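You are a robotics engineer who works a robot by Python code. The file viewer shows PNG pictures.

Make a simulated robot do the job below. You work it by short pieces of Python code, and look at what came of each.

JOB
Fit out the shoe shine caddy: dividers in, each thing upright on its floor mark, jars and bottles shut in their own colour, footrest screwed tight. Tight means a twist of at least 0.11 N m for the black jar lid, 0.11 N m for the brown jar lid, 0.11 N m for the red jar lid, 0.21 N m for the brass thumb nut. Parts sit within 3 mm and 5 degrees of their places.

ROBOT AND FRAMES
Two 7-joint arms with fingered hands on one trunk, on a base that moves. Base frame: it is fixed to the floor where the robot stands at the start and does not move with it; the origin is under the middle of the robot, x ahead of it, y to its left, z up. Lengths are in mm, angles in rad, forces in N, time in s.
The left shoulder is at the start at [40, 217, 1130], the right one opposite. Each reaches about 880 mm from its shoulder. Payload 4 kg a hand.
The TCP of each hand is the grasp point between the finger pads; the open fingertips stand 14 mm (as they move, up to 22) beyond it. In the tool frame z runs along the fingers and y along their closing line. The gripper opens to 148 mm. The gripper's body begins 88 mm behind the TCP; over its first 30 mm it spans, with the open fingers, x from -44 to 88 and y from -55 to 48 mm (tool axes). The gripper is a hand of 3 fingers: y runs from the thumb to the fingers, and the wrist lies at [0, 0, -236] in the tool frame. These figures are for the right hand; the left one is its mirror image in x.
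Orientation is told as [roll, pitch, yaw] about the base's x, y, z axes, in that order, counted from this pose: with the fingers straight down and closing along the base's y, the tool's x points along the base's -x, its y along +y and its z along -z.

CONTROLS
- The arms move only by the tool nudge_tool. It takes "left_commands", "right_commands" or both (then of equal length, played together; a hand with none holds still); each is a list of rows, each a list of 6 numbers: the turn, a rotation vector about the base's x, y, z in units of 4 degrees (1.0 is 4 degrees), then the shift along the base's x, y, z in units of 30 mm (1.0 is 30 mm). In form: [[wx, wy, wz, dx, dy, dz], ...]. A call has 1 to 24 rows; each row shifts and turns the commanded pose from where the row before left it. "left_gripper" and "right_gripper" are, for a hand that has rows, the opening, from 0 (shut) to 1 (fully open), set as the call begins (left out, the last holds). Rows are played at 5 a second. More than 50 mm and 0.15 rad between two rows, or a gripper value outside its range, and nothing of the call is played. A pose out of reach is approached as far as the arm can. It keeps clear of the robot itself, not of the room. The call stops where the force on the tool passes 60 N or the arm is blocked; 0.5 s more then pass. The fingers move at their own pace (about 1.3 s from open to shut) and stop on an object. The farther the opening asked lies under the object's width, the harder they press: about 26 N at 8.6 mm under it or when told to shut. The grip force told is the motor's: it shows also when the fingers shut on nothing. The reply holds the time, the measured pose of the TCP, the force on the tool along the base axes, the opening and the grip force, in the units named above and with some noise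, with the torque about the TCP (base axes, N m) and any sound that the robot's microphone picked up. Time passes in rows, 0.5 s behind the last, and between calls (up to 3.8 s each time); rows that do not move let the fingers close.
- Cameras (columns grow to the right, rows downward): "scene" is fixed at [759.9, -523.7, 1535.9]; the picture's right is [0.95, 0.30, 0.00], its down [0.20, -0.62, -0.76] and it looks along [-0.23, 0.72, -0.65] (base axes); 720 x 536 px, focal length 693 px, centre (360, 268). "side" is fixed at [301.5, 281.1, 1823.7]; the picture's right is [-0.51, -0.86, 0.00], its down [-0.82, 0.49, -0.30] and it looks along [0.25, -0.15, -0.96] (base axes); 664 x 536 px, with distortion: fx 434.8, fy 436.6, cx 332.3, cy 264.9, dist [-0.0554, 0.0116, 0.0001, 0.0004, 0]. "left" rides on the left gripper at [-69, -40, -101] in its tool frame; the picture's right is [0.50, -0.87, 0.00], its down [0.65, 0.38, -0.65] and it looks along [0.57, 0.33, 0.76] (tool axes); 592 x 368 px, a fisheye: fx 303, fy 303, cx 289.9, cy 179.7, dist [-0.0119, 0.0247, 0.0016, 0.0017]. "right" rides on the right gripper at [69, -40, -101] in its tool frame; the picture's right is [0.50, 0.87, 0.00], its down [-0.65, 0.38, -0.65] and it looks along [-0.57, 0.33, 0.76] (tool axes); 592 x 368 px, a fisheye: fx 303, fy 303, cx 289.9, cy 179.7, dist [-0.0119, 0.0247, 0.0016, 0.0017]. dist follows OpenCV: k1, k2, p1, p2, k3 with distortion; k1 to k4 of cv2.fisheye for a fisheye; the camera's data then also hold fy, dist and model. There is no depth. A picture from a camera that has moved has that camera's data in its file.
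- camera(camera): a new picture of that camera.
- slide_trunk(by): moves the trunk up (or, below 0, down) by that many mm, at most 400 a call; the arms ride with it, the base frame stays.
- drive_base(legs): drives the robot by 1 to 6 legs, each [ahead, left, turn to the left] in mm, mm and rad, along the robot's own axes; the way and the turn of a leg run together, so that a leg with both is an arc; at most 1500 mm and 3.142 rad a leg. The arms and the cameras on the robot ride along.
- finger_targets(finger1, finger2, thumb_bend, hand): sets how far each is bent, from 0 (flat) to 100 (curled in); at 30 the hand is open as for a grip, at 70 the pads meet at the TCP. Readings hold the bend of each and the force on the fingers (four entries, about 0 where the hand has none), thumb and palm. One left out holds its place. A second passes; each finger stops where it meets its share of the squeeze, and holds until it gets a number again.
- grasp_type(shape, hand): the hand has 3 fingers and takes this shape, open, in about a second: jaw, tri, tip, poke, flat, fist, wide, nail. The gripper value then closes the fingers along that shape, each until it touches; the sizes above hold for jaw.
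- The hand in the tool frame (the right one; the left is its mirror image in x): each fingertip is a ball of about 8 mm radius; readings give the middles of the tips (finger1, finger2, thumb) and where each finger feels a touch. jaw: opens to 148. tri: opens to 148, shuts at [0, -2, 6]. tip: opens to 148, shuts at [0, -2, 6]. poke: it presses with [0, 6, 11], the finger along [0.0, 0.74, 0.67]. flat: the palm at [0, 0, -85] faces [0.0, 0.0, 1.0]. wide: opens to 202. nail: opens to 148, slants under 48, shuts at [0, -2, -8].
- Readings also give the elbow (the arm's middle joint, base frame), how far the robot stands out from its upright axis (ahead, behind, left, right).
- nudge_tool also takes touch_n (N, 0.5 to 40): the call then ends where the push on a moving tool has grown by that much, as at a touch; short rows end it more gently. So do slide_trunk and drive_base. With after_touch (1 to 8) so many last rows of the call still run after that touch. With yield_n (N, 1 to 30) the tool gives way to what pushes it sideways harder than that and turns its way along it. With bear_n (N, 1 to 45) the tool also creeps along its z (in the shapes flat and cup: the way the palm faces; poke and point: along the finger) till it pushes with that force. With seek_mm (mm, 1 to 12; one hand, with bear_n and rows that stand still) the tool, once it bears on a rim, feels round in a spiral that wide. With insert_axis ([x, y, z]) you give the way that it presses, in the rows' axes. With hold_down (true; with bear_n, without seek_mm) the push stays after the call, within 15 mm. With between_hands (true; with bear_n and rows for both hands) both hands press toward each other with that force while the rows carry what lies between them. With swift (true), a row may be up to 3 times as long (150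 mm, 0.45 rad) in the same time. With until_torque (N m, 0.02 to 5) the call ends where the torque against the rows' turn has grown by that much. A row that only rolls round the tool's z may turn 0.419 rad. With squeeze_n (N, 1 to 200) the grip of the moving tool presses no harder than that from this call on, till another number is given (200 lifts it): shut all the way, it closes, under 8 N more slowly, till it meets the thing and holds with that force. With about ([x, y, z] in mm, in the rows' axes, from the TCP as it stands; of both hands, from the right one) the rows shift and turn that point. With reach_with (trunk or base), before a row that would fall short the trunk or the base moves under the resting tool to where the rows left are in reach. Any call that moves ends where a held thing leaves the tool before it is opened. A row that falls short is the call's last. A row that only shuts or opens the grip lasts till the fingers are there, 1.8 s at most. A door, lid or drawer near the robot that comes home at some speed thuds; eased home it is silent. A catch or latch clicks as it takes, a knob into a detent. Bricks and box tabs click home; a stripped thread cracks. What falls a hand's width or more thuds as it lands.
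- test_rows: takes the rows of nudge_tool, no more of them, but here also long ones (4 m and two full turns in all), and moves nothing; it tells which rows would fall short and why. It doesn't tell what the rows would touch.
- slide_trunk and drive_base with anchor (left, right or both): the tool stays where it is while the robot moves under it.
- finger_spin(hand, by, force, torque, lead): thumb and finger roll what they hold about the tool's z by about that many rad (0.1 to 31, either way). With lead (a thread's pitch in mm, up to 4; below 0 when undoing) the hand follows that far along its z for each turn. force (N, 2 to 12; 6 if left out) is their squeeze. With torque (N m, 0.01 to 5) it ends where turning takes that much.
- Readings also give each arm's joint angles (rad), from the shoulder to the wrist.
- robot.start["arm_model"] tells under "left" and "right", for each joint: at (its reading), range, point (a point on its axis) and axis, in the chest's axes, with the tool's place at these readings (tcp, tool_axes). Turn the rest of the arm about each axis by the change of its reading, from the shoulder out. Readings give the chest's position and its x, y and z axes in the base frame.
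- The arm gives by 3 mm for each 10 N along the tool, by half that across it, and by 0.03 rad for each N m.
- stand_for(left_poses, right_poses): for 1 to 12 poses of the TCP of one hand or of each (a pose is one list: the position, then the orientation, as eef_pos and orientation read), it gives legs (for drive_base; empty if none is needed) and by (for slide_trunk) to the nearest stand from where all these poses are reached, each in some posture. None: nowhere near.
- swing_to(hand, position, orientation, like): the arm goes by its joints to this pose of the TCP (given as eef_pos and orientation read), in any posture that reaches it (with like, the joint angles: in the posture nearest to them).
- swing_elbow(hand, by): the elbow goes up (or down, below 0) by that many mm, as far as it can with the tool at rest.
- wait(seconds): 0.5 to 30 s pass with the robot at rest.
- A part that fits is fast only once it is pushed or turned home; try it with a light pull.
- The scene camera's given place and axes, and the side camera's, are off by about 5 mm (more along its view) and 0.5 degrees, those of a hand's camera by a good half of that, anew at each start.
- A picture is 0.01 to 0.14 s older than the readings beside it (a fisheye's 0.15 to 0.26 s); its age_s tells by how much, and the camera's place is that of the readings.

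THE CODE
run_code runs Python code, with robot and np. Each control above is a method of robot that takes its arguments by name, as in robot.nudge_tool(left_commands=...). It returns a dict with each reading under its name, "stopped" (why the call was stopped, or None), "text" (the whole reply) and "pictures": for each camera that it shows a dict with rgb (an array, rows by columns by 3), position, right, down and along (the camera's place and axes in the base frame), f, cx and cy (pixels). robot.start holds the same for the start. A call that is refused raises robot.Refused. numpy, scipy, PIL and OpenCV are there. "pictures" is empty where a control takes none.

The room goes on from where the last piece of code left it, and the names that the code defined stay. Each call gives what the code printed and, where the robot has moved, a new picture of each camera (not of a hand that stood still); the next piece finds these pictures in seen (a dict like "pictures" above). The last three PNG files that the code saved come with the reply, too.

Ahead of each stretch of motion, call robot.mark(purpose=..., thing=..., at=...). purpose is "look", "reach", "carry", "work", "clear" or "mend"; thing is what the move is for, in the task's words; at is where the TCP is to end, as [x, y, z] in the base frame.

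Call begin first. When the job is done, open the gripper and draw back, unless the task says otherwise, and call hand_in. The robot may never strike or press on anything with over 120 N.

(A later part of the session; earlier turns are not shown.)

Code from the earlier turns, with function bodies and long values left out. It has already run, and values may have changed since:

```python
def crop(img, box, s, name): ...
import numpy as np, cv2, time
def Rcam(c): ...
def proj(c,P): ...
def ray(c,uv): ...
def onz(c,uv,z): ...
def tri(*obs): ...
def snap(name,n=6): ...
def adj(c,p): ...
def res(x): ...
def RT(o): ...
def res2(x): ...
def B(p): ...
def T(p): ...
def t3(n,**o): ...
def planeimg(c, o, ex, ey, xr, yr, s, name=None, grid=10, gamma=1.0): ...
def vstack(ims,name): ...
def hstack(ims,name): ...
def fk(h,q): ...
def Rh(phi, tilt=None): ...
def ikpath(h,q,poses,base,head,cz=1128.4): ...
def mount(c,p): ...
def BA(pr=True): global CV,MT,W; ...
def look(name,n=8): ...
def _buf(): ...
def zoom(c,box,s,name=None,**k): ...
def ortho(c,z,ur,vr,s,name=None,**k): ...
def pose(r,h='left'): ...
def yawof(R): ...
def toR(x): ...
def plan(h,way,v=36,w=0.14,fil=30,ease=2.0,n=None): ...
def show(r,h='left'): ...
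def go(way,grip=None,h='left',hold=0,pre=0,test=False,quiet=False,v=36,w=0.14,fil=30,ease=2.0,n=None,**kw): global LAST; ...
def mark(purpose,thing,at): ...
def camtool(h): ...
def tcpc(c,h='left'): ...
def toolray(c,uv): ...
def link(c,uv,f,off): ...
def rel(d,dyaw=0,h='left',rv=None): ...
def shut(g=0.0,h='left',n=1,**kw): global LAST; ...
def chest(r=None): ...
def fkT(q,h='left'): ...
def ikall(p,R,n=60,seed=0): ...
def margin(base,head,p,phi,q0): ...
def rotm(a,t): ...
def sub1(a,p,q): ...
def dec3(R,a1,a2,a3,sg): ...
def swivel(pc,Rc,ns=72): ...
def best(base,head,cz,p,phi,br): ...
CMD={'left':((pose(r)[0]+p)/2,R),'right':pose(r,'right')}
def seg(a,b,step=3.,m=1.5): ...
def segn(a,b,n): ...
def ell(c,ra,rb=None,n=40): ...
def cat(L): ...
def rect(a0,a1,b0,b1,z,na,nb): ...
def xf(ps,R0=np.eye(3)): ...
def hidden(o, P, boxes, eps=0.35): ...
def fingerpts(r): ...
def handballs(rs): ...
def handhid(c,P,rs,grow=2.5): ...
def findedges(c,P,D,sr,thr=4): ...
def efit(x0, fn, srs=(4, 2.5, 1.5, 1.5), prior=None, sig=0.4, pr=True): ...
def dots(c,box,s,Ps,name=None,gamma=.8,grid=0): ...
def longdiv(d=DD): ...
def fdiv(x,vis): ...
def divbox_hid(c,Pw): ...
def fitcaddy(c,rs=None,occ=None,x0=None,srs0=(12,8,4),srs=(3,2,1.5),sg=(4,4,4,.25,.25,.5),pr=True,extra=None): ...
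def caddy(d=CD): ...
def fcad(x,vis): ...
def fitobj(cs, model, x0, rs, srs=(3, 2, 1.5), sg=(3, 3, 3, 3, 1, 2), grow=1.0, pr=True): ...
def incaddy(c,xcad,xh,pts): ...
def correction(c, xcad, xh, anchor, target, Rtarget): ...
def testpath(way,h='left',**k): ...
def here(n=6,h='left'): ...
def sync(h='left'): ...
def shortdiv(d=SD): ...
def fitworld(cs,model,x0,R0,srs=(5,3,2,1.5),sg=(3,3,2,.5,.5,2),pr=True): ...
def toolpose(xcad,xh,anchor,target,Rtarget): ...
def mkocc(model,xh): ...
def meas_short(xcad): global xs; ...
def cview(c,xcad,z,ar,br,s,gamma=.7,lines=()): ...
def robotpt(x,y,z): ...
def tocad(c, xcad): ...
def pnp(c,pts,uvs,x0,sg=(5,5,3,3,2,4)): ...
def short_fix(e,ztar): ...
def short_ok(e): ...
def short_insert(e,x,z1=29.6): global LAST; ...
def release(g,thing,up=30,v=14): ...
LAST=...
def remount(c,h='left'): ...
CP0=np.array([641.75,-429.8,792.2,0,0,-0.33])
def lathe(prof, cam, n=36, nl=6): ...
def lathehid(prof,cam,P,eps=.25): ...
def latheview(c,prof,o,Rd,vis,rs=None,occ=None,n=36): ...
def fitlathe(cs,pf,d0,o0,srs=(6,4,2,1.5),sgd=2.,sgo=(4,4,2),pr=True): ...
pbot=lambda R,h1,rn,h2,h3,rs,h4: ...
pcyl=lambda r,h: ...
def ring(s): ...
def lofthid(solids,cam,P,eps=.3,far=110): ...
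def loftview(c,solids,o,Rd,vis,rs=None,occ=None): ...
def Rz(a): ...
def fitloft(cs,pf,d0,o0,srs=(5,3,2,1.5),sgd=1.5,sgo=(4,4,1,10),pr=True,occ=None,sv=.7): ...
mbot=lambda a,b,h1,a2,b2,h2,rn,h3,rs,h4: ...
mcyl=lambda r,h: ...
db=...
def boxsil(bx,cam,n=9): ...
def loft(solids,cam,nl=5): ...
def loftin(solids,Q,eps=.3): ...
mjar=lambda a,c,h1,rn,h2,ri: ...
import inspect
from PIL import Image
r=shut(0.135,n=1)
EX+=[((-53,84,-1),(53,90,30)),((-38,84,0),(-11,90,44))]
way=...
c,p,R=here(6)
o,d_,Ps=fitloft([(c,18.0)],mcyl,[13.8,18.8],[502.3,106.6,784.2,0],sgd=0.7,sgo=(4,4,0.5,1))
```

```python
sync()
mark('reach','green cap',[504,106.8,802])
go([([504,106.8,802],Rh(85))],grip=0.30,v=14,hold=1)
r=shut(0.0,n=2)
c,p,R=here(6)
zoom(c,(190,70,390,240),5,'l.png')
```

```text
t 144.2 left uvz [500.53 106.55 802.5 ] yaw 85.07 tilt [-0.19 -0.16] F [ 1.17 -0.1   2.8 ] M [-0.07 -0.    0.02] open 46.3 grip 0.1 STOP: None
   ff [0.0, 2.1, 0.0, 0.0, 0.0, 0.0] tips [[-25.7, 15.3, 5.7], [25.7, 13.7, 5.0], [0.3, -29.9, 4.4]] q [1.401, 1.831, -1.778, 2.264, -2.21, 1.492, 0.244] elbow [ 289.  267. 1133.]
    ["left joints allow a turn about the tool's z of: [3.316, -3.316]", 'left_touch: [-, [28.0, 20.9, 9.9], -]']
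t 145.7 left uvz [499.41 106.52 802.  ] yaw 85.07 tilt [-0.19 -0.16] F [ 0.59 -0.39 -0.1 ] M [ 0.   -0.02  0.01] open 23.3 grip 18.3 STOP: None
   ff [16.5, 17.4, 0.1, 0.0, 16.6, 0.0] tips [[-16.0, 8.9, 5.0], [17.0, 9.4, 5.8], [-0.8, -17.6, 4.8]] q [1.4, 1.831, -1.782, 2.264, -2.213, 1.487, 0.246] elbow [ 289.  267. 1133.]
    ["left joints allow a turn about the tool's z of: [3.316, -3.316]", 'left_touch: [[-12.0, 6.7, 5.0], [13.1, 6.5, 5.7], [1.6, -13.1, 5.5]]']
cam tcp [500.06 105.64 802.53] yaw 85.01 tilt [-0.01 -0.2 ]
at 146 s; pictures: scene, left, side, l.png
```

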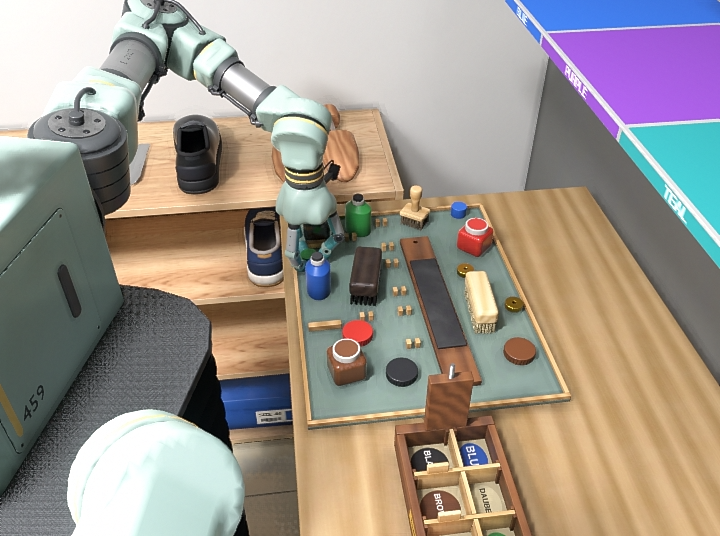

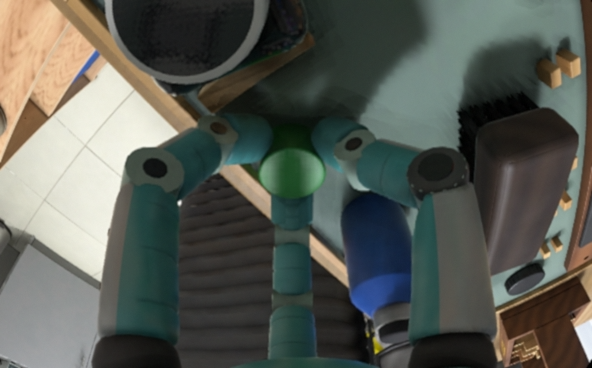

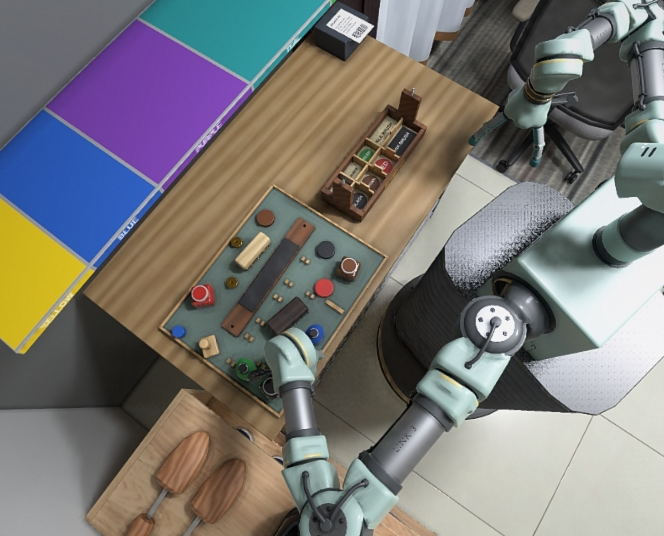

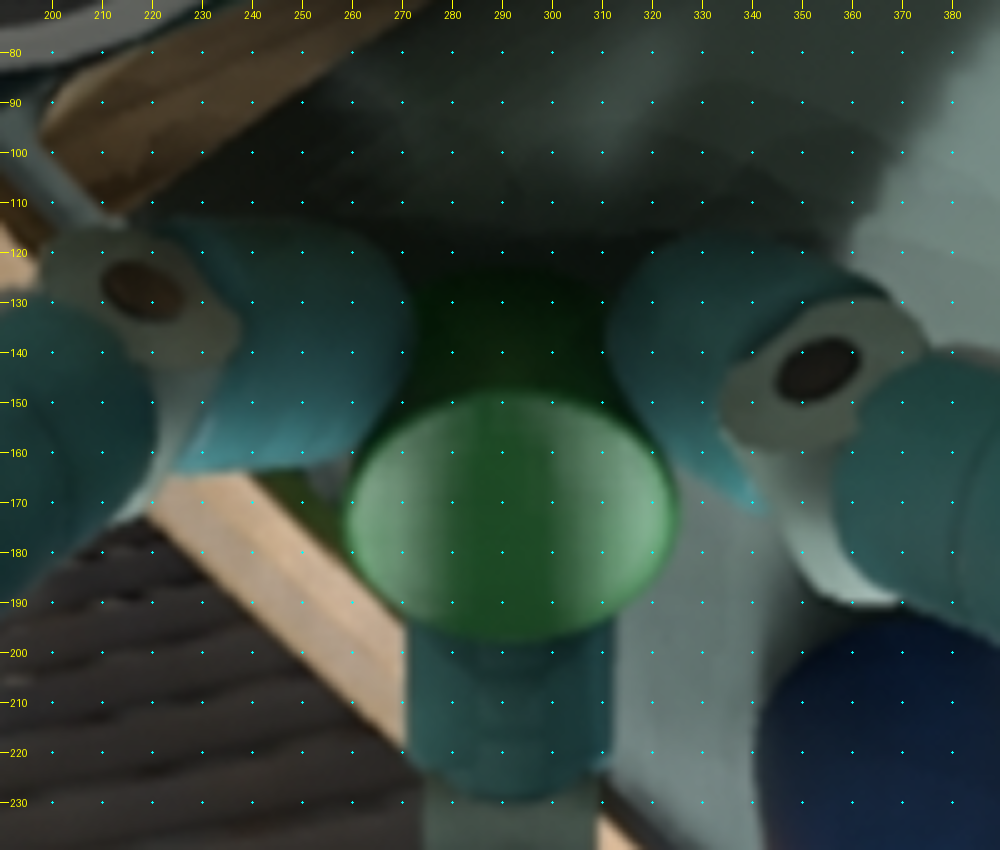

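```python
o,d_,Ps=fitloft([(c,19.0)],mcyl,[13.6,19.3],[500.5,106,784.2,0],sgd=0.4,sgo=(4,4,0.5,1),sv=0.01)
print('cap in tool',R.T@(o-p))
capt=R.T@(o-p)
CMD['left']=(np.array([500.2,106.5,802.2]),Rh(85))
way=[([500.2,106.5,880],Rh(88)),([560,150,900],Rh(112)),([594.2,184.7,886],Rh(125))]
testpath(way)
mark('carry','green cap',[594.2,184.7,886])
go(way,hold=4,v=30)
c,p,R=here(8)
zoom(c,(190,30,390,240),5,'l.png')
```

```text
edges [35] median px 0.29
at [499.77 105.61 784.16  -0.  ] dims [13.37 19.27] sd [0.31 0.45 0.49 1.   0.11 0.4 ]
Traceback (most recent call last):
  File "code90", line 2, in <module>
    print('cap in tool',R.T@(o-p))
                             ~^~
ValueError: operands could not be broadcast together with shapes (4,) (3,)
at 146 s; pictures: none, as the robot has not moved
```

```python
capt=R.T@(o[:3]-p); print('cap in tool',capt)
CMD['left']=(np.array([500.2,106.5,802.2]),Rh(85))
way=[([500.2,106.5,880],Rh(88)),([560,150,900],Rh(112)),([594.2,184.7,886],Rh(125))]
testpath(way)
mark('carry','green cap',[594.2,184.7,886])
go(way,hold=4,v=30)
c,p,R=here(8)
zoom(c,(190,30,390,240),5,'l.png')
```

```text
cap in tool [-0.01  0.29 18.37]
3 every row is in reach
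t 148.6 left uvz [593.45 183.49 887.6 ] yaw 124.60 tilt [ 0.27 -0.09] F [ 0.55 -0.48 -0.2 ] M [-0.02 -0.01 -0.02] open 23.2 grip 18.1 STOP: None
   ff [16.5, 18.6, 0.1, 0.0, 17.1, 0.0] tips [[-16.0, 8.9, 5.0], [17.0, 9.4, 5.8], [-0.8, -17.6, 4.8]] q [1.48, 1.742, -1.511, 1.829, -2.157, 1.857, 0.407] elbow [ 325.  266. 1131.]
    ["left joints allow a turn about the tool's z of: [3.491, -2.618]", 'left_touch: [[-12.4, 7.8, 5.6], [13.2, 5.9, 5.8], [1.6, -12.9, 5.4]]']
cam tcp [594.43 183.63 885.7 ] yaw 124.76 tilt [0.1  0.08]
at 149 s; pictures: scene, left, side, l.png
```

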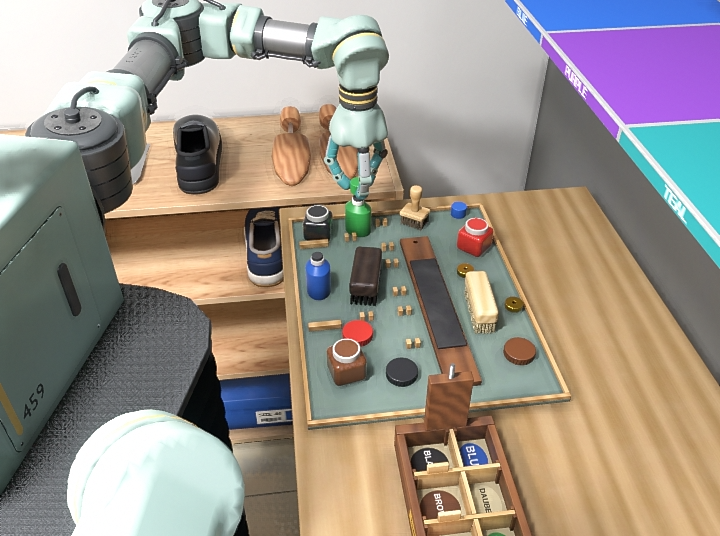

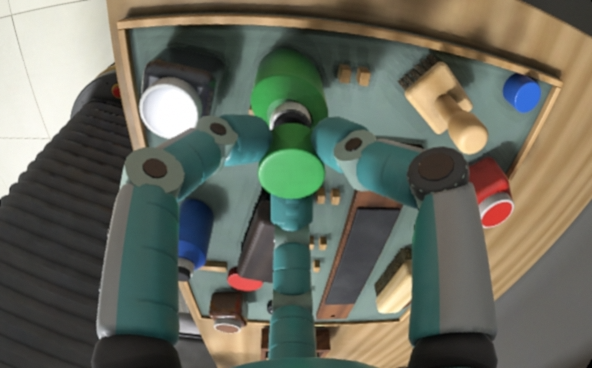

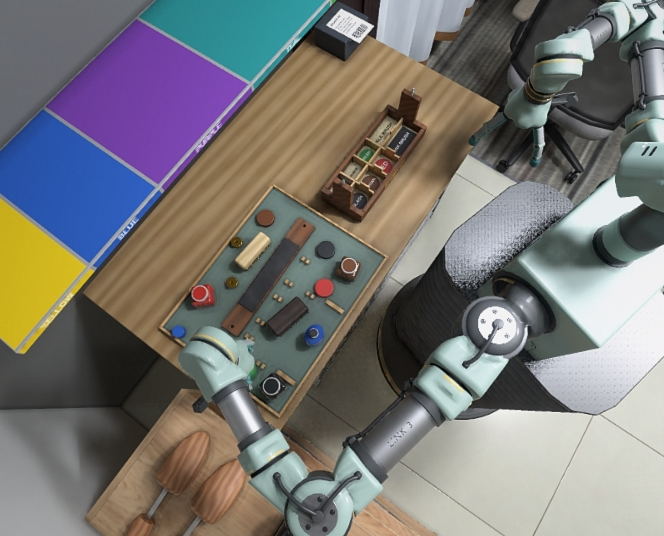

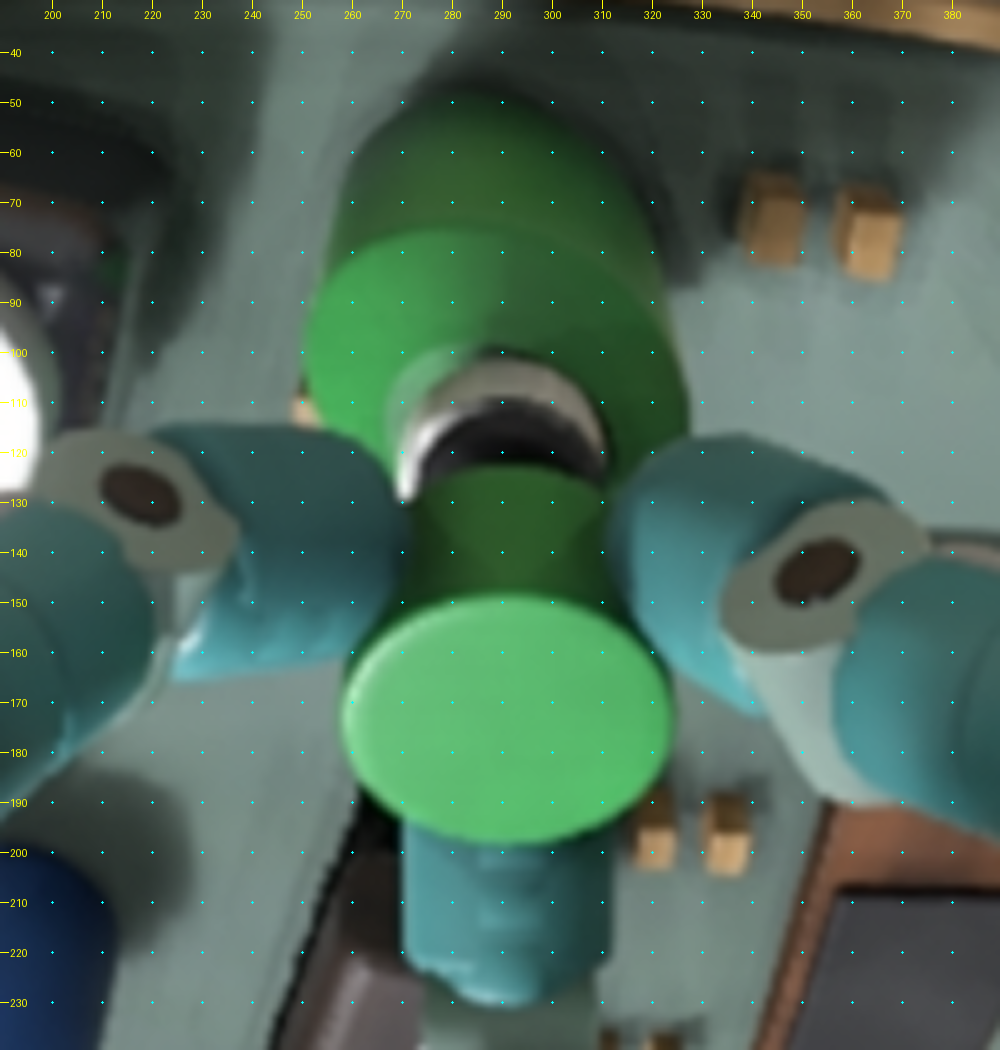

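```python
def occl(solids,o,yaw=0):
    Rd=Rz(yaw); o=np.array(o,float)
    return lambda c,P: lofthid(solids,Rd.T@(T(c['position'])-o),(P-o)@Rd)
oc,dc,Pc=fitloft([(c,19.0)],mcyl,[13.5,19.3],list(p+R@capt)+[0],sgd=0.5,sgo=(2,2,0.7,1),sv=0.01)
print('cap tool',R.T@(oc[:3]-p))
ob,d2,Pb=fitloft([(c,19.0)],mbot,db,[594.2,184.7,784.2,37.5],sgd=0.15,sgo=(4,4,0.7,10),sv=0.01,occ=occl(mcyl(dc[0]+1.2,dc[1]+1),oc[:3]-[0,0,.5]))
print('bottle - cap',ob[:3]-oc[:3])
dots(c,(230,35,350,210),6,Pc+Pb,'l.png')
S=look('scene',8)
os_,_,Ps=fitloft([(S,None)],mbot,db,list(ob),sgd=0.15,sgo=(4,4,0.5,5),sv=0.01)
dots(S,(335,160,385,245),12,Ps,'s.png')
```

```text
edges [53] median px 0.20
at [594.01 183.83 867.53  -0.  ] dims [13.51 19.97] sd [0.08 0.47 0.65 1.   0.09 0.18]
cap tool [-0.39  0.27 18.18]
edges [152] median px 0.46
at [594.4  186.42 784.6   59.23] dims [18.78 23.94 49.95  9.69 10.32 59.89  9.6  68.02  9.23 72.04] sd [0.07 0.27 0.53 1.3  0.13 0.12 0.15 0.12 0.12 0.14 0.09 0.14 0.09 0.15]
bottle - cap [  0.39   2.59 -82.93]
edges [243] median px 0.27
at [593.98 183.6  784.53  50.03] dims [18.88 23.75 49.84 10.08 10.17 60.09  9.9  68.04  8.75 71.9 ] sd [0.14 0.69 0.49 2.19 0.14 0.13 0.14 0.14 0.15 0.13 0.13 0.13 0.12 0.15]
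at 149 s; pictures: l.png, s.png
```

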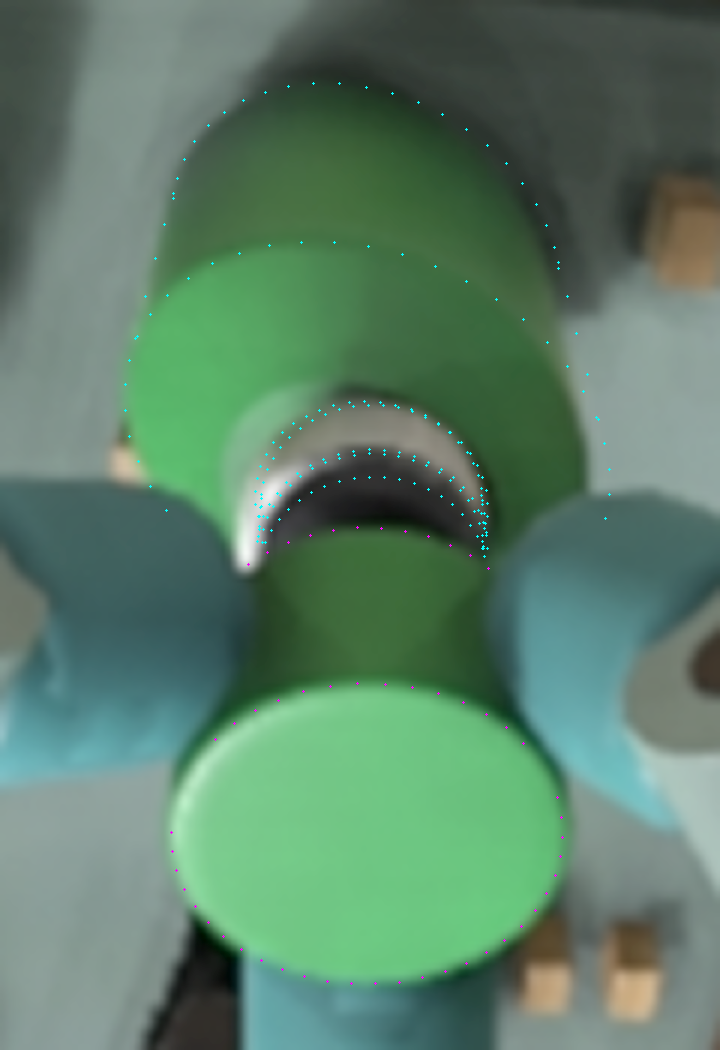

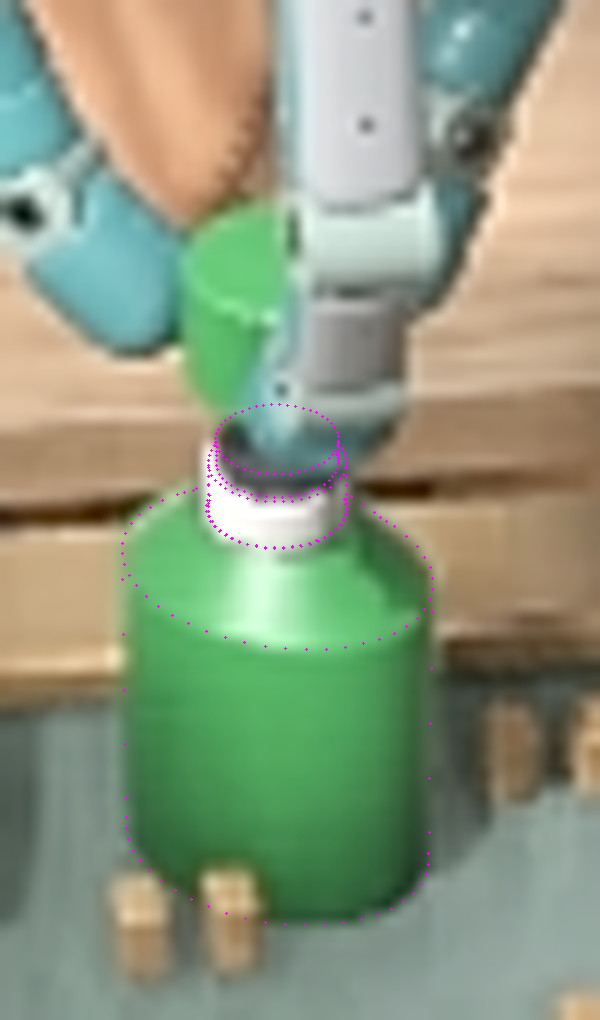

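```python
c=look('left',16); p,R=tcpc(c); print(p,yawof(R),np.degrees(R[:2,2]))
ims=[ortho(c,784.2+h,(565,625),(160,220),8,gamma=0.6) for h in (0,50,60,68)]
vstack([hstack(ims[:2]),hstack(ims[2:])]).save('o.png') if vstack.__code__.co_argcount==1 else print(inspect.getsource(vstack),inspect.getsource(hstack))
```

```text
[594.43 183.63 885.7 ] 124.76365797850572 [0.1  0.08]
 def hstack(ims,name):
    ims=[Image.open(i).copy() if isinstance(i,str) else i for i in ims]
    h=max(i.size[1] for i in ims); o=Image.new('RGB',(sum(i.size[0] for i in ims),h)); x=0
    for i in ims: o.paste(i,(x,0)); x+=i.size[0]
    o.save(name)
at 149 s; pictures: none, as the robot has not moved
```

```python
def grid2(ims,name,nc=2):
    w=max(i.size[0] for i in ims); h=max(i.size[1] for i in ims); nr=(len(ims)+nc-1)//nc
    o=Image.new('RGB',(w*nc,h*nr))
    for k,i in enumerate(ims): o.paste(i,((k%nc)*w,(k//nc)*h))
    o.save(name)
cu,cv=594.2,184.5
ims=[ortho(c,784.2+h,(564,624),(160,220),9,gamma=0.7,marks=[(cu,cv,r_),(cu,cv)]) for h,r_ in ((50,19),(60,11),(68,11),(72,9))]
grid2(ims,'o.png')
```

```text
at 149 s; pictures: o.png
```

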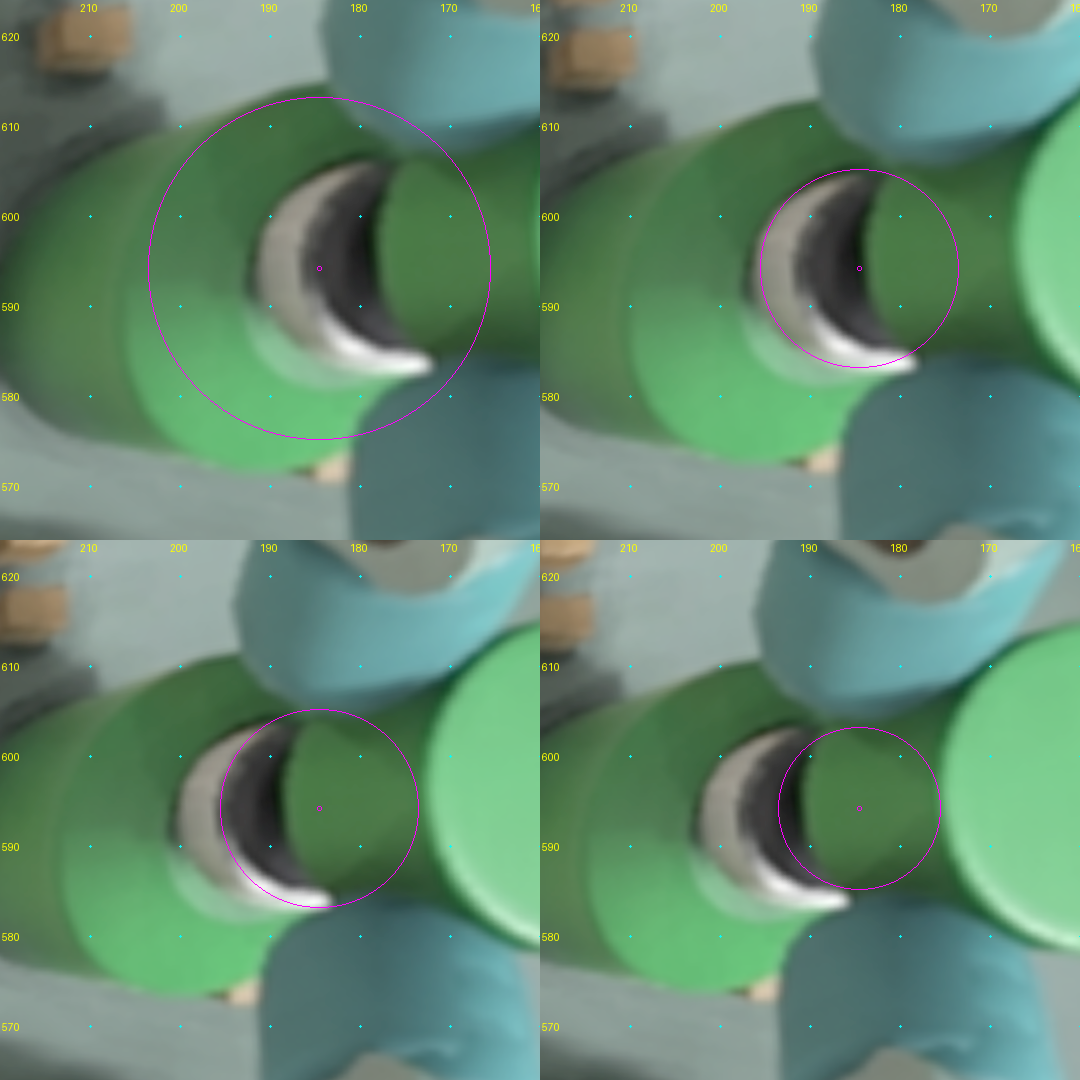

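```python
mark('work','green cap',[594,184.8,862])
go([rel((-0.3,1.1,-7)),rel((-0.3,1.1,-26))],v=3.5,ease=0,fil=2,touch_n=3)
c,p,R=here(6)
zoom(c,(220,40,360,220),5,'l.png')
```

```text
t 151.1 left uvz [595.36 185.47 861.4 ] yaw 124.60 tilt [ 0.18 -0.16] F [-0.1   0.27  0.6 ] M [0.01 0.   0.02] open 23.6 grip 22.0 STOP: stopped in row 8 (left hand): the force on the tool changed by as much as was asked; the commanded pose now lies on the row's line, as far along as the tool got
   ff [19.5, 22.5, 0.0, 0.0, 19.6, 0.0] tips [[-15.7, 10.2, 5.6], [17.0, 9.4, 5.8], [-0.8, -17.6, 4.8]] q [1.456, 1.737, -1.573, 1.819, -2.121, 1.744, 0.456] elbow [ 321.  261. 1132.]
    ["left joints allow a turn about the tool's z of: [3.491, -2.618]", 'heard: snap', "stopped in row 8 (left hand): the force on the tool changed by as much as was asked; the commanded pose now lies on the row's line, as far along as the tool got", 'left_touch: [[-12.2, 7.6, 5.5], [12.7, 8.1, 5.0], [1.3, -12.9, 4.8]]']
cam tcp [595.18 185.32 861.49] yaw 124.67 tilt [0.21 0.09]
at 151 s; pictures: scene, left, side, l.png
```

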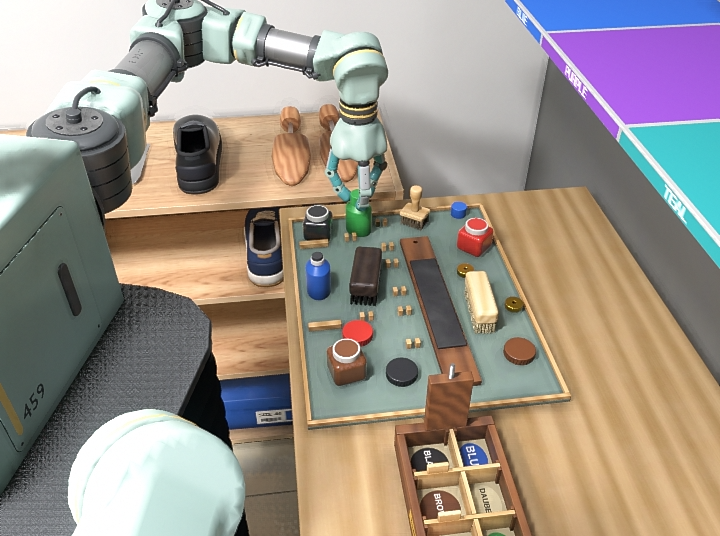

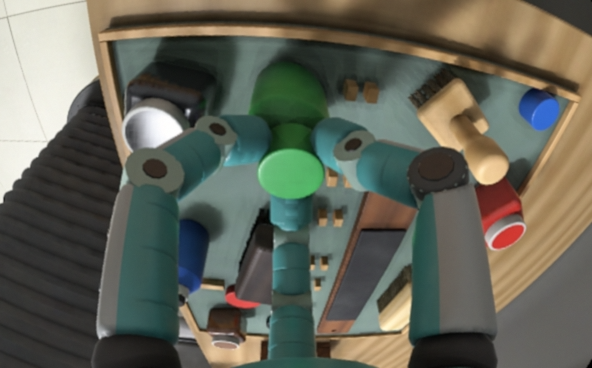

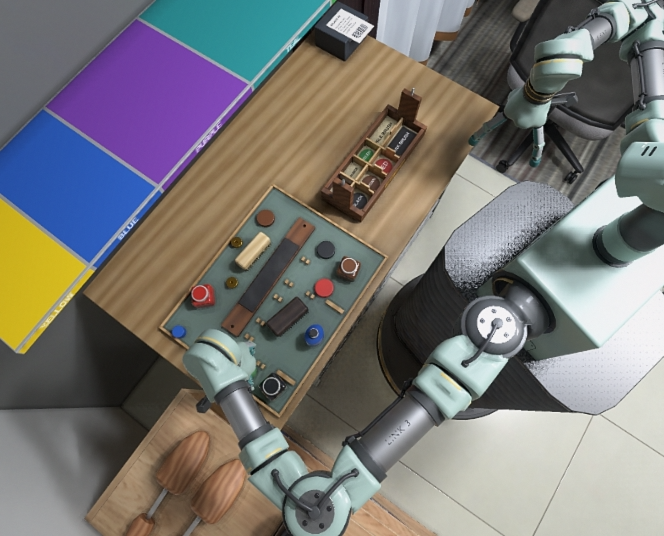

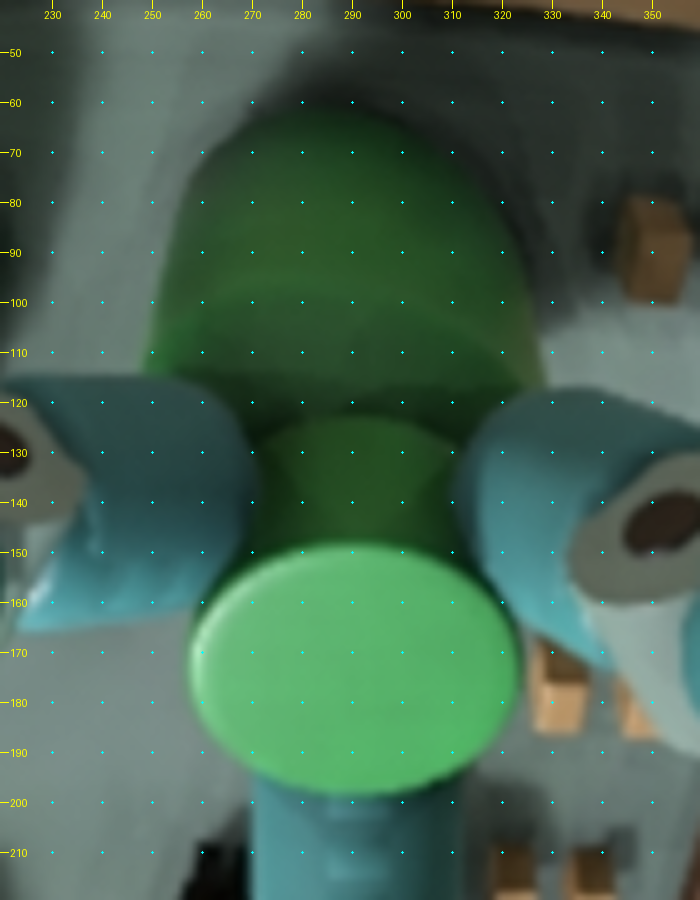

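```python
r=robot.nudge_tool(left_commands=[[0.]*6]*4,bear_n=15); LAST=r; show(r)
CMD['left']=pose(r)
mark('carry','green bottle',[595,185,890])
go([(np.r_[CMD['left'][0][:2],892],None)],v=12,ease=1,hold=3)
c,p,R=here(8)
zoom(c,(220,40,360,220),5,'l.png')
S=look('scene',6); zoom(S,(325,150,395,250),9,'s.png')
```

```text
t 152.1 left uvz [595.79 186.15 859.1 ] yaw 124.83 tilt [0.55 0.11] F [-1.32  2.6  14.9 ] M [0.03 0.04 0.03] open 24.1 grip 25.7 STOP: None
   ff [25.7, 28.2, 0.1, 0.0, 25.4, 0.1] tips [[-16.4, 9.4, 5.2], [16.3, 10.2, 4.7], [-0.7, -16.6, 4.8]] q [1.45, 1.733, -1.578, 1.812, -2.115, 1.723, 0.463] elbow [ 324.  262. 1129.]
    ["left joints allow a turn about the tool's z of: [3.491, -2.618]", 'left_touch: [[-13.0, 8.4, 4.6], [11.3, 7.8, 4.6], [1.5, -12.5, 5.2]]']
t 153.6 left uvz [594.43 185.13 885.9 ] yaw 124.66 tilt [0.25 0.04] F [-0.14  0.18 -0.1 ] M [-0.01  0.   -0.03] open 24.1 grip 26.0 STOP: None
   ff [23.4, 27.8, 0.0, 0.0, 24.0, 0.0] tips [[-16.4, 9.4, 5.2], [16.3, 10.2, 4.7], [-0.7, -16.6, 4.8]] q [1.449, 1.742, -1.487, 1.824, -2.149, 1.847, 0.407] elbow [ 321.  264. 1136.]
    ["left joints allow a turn about the tool's z of: [3.491, -2.618]", 'left_touch: [[-11.5, 8.1, 4.7], [12.9, 7.9, 5.7], [0.8, -13.1, 6.0]]']
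cam tcp [594.39 185.93 886.96] yaw 124.70 tilt [0.18 0.04]
at 154 s; pictures: scene, left, side, l.png, s.png
```

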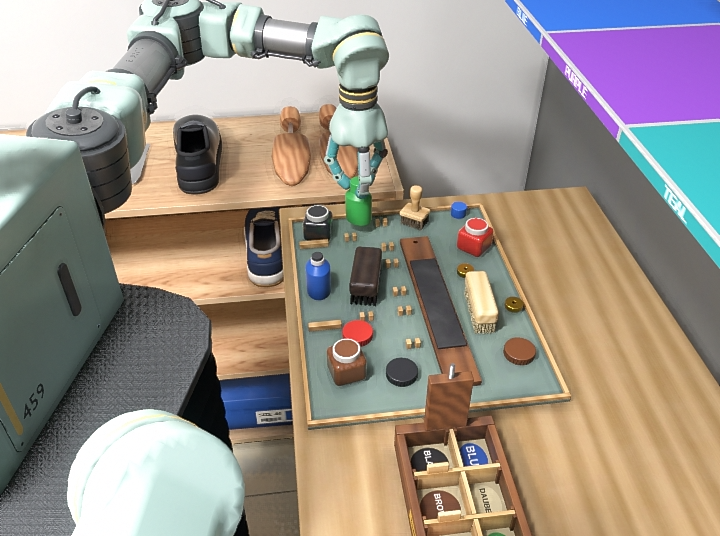

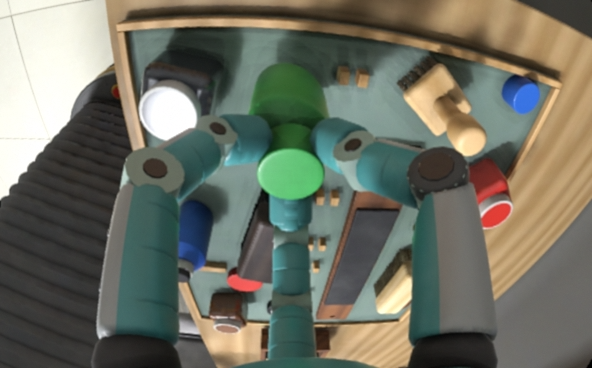

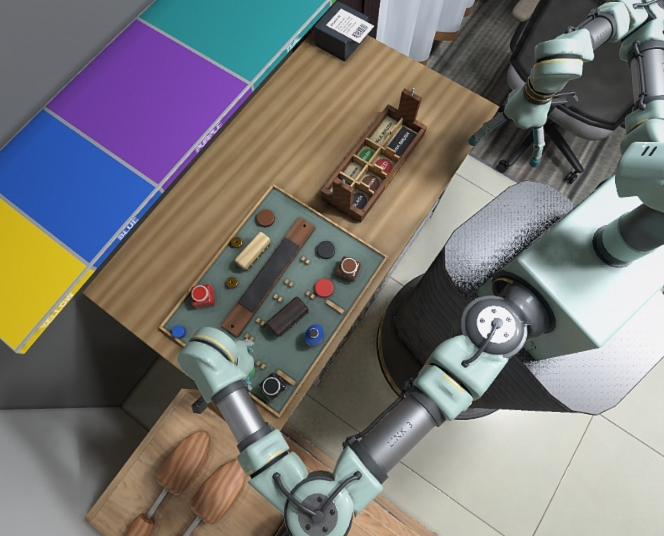

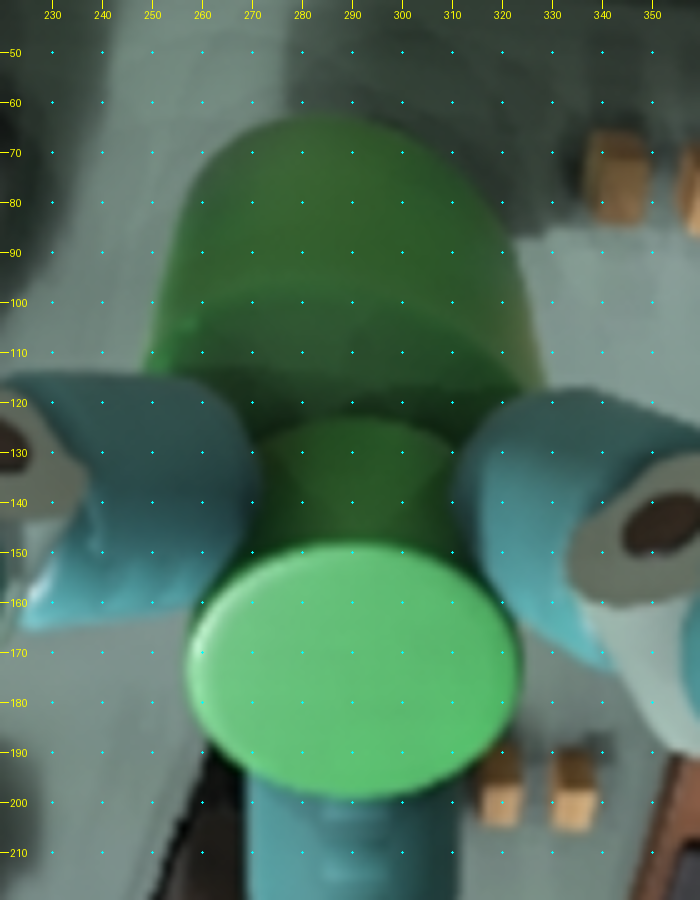

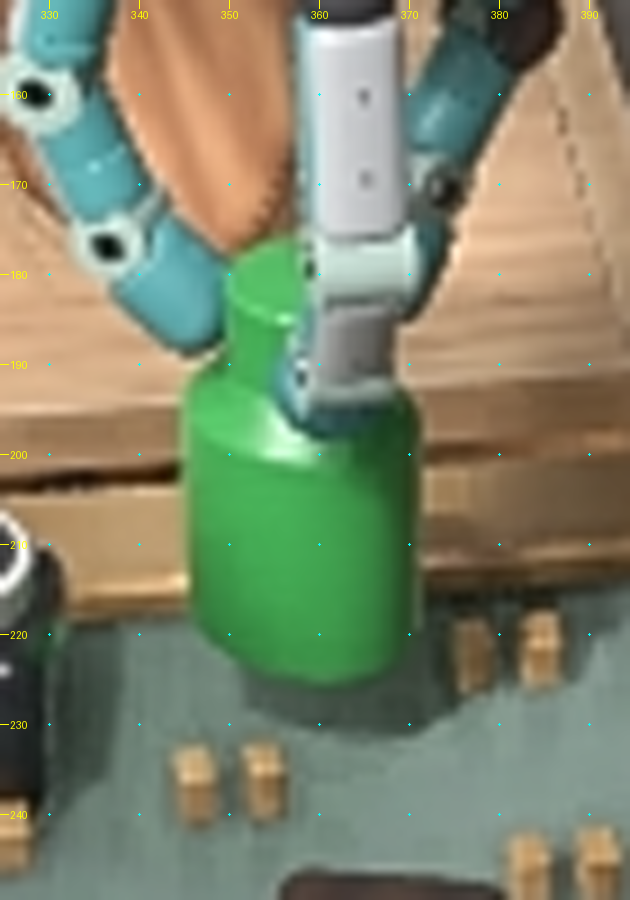

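```python
mbc=lambda a,b,h1,a2,h2,rc,h3,h4:[{'r':[(a,b,0),(a,b,h1),(a2,a2,h2)]},{'r':[(rc,h3),(rc,h4)]}]
dbc=[18.9,23.7,50,10.5,60,13.5,58.7,78.5]
def occS(c_,P):  # hand seen from a fixed camera
    o=R.T@(T(c_['position'])-p); Q=(P-p)@R; Bl=handballs(19.0); D=Q-o; L=np.linalg.norm(D,axis=1); D=D/L[:,None]
    Cc=Bl[:,:3]-o; t=D@Cc.T; d2=(Cc**2).sum(1)[None]-t**2
    return ((d2<(Bl[:,3]+2.5)**2)&(t<L[:,None]+3)&(t>0)).any(1)
for y0 in (38,50):
    og,dg,Pg=fitloft([(c,19.0)],mbc,dbc,[p[0],p[1],p[2]-76.7,y0],sgd=0.3,sgo=(2,2,1,15),sv=0.01,srs=(2.5,2,1.5,1.5))
    o2,d2,P2=fitloft([(S,None)],mbc,dbc,[p[0],p[1]-1,p[2]-76.7,y0],sgd=0.3,sgo=(2,2,1,15),sv=0.01,srs=(2,1.5,1.5),occ=occS)
hstack([dots(c,(230,45,350,210),6,Pg),dots(S,(335,160,385,235),12,P2)],'l.png')
```

```text
edges [88] median px 0.15
at [593.8  185.99 810.41  51.31] dims [19.49 23.38 49.85 10.5  60.   13.73 58.92 78.37] sd [0.07 0.4  0.57 1.58 0.19 0.2  0.28 0.3  0.3  0.08 0.23 0.23]
edges [100] median px 0.26
at [594.66 184.15 809.7   45.95] dims [18.94 23.63 49.81 10.51 60.01 13.95 58.87 78.16] sd [0.23 1.15 0.81 3.11 0.26 0.26 0.25 0.3  0.3  0.23 0.28 0.26]
edges [88] median px 0.15
at [593.8  186.   810.42  51.49] dims [19.48 23.37 49.85 10.5  60.   13.72 58.93 78.37] sd [0.07 0.4  0.57 1.57 0.19 0.2  0.28 0.3  0.3  0.08 0.23 0.23]
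edges [100] median px 0.25
at [594.67 184.12 809.67  46.83] dims [18.9  23.59 49.8  10.51 60.01 13.97 58.87 78.16] sd [0.23 1.15 0.81 3.14 0.26 0.26 0.25 0.3  0.3  0.23 0.28 0.26]
at 154 s; pictures: l.png
```

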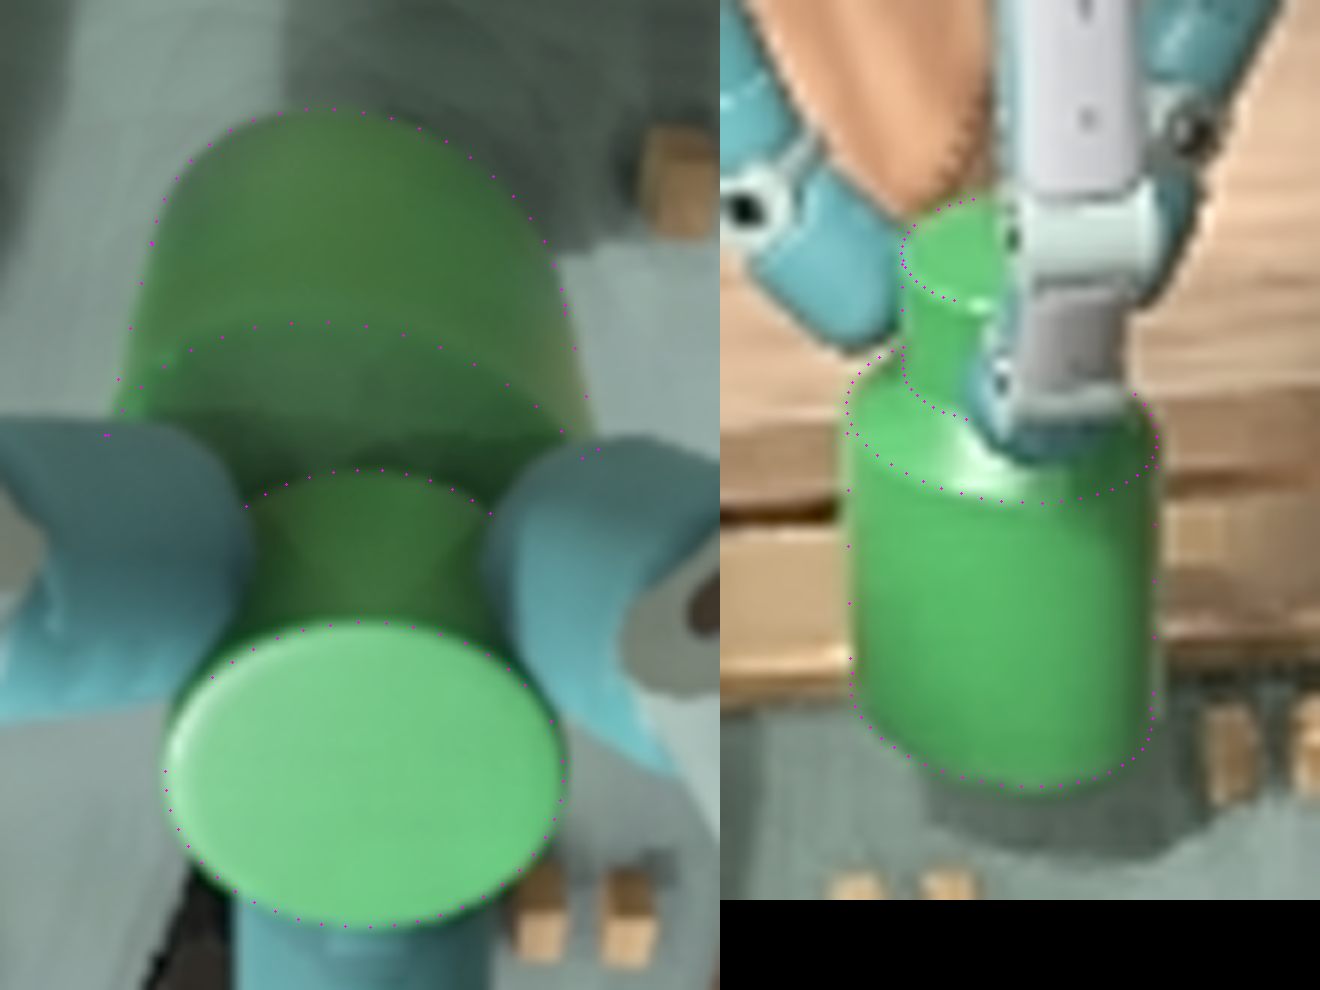

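```python
G1=dict(c=c,S=S,p=p.copy(),R=R.copy())
CMD['left']=(np.array([594.4,185.6,886.6]),Rh(124.7,tilt=None))
CMD['left']=(CMD['left'][0],R.copy())
def cell(a,b,z=0): return np.array(CP0[:3])+Rz(CP0[5])@np.array([a,b,z])
tg=cell(30.6,-4.3); print(tg)
way=[([598,170,950],Rh(122)),([715,-200,955],Rh(95)),([715,-340,955],Rh(82)),([tg[0],tg[1],945],Rh(76)),([tg[0],tg[1],908],Rh(76))]
testpath(way)
mark('carry','green bottle',[tg[0],tg[1],908])
go(way,hold=4,v=36,fil=25)
c,p,R=here(8); S=look('scene',8); D=look('side',8)
zoom(c,(170,10,410,230),5,'l.png')
zoom(S,(400,400,560,536),7,'s.png')
```

```text
[ 672.32 -434.28  792.2 ]
7 every row is in reach
t 161.0 left uvz [ 673.25 -433.33  907.3 ] yaw 76.01 tilt [-0.33  0.08] F [-0.55  0.48 -0.8 ] M [-0.03 -0.01 -0.01] open 23.8 grip 26.2 STOP: None
   ff [21.8, 27.0, 0.0, 0.1, 22.7, 0.0] tips [[-15.8, 11.1, 5.0], [16.4, 10.0, 5.0], [-0.7, -16.6, 4.8]] q [1.515, 0.206, -1.407, 1.354, -2.382, 2.114, 0.473] elbow [ 602. -163. 1113.]
    ["left joints allow a turn about the tool's z of: [3.665, -2.793]", 'left_touch: [[-11.9, 8.0, 4.9], [12.7, 8.0, 4.8], [1.0, -13.8, 5.0]]']
cam tcp [ 672.2  -433.41  906.59] yaw 76.11 tilt [-0.3   0.19]
at 161 s; pictures: scene, left, side, l.png, s.png
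```

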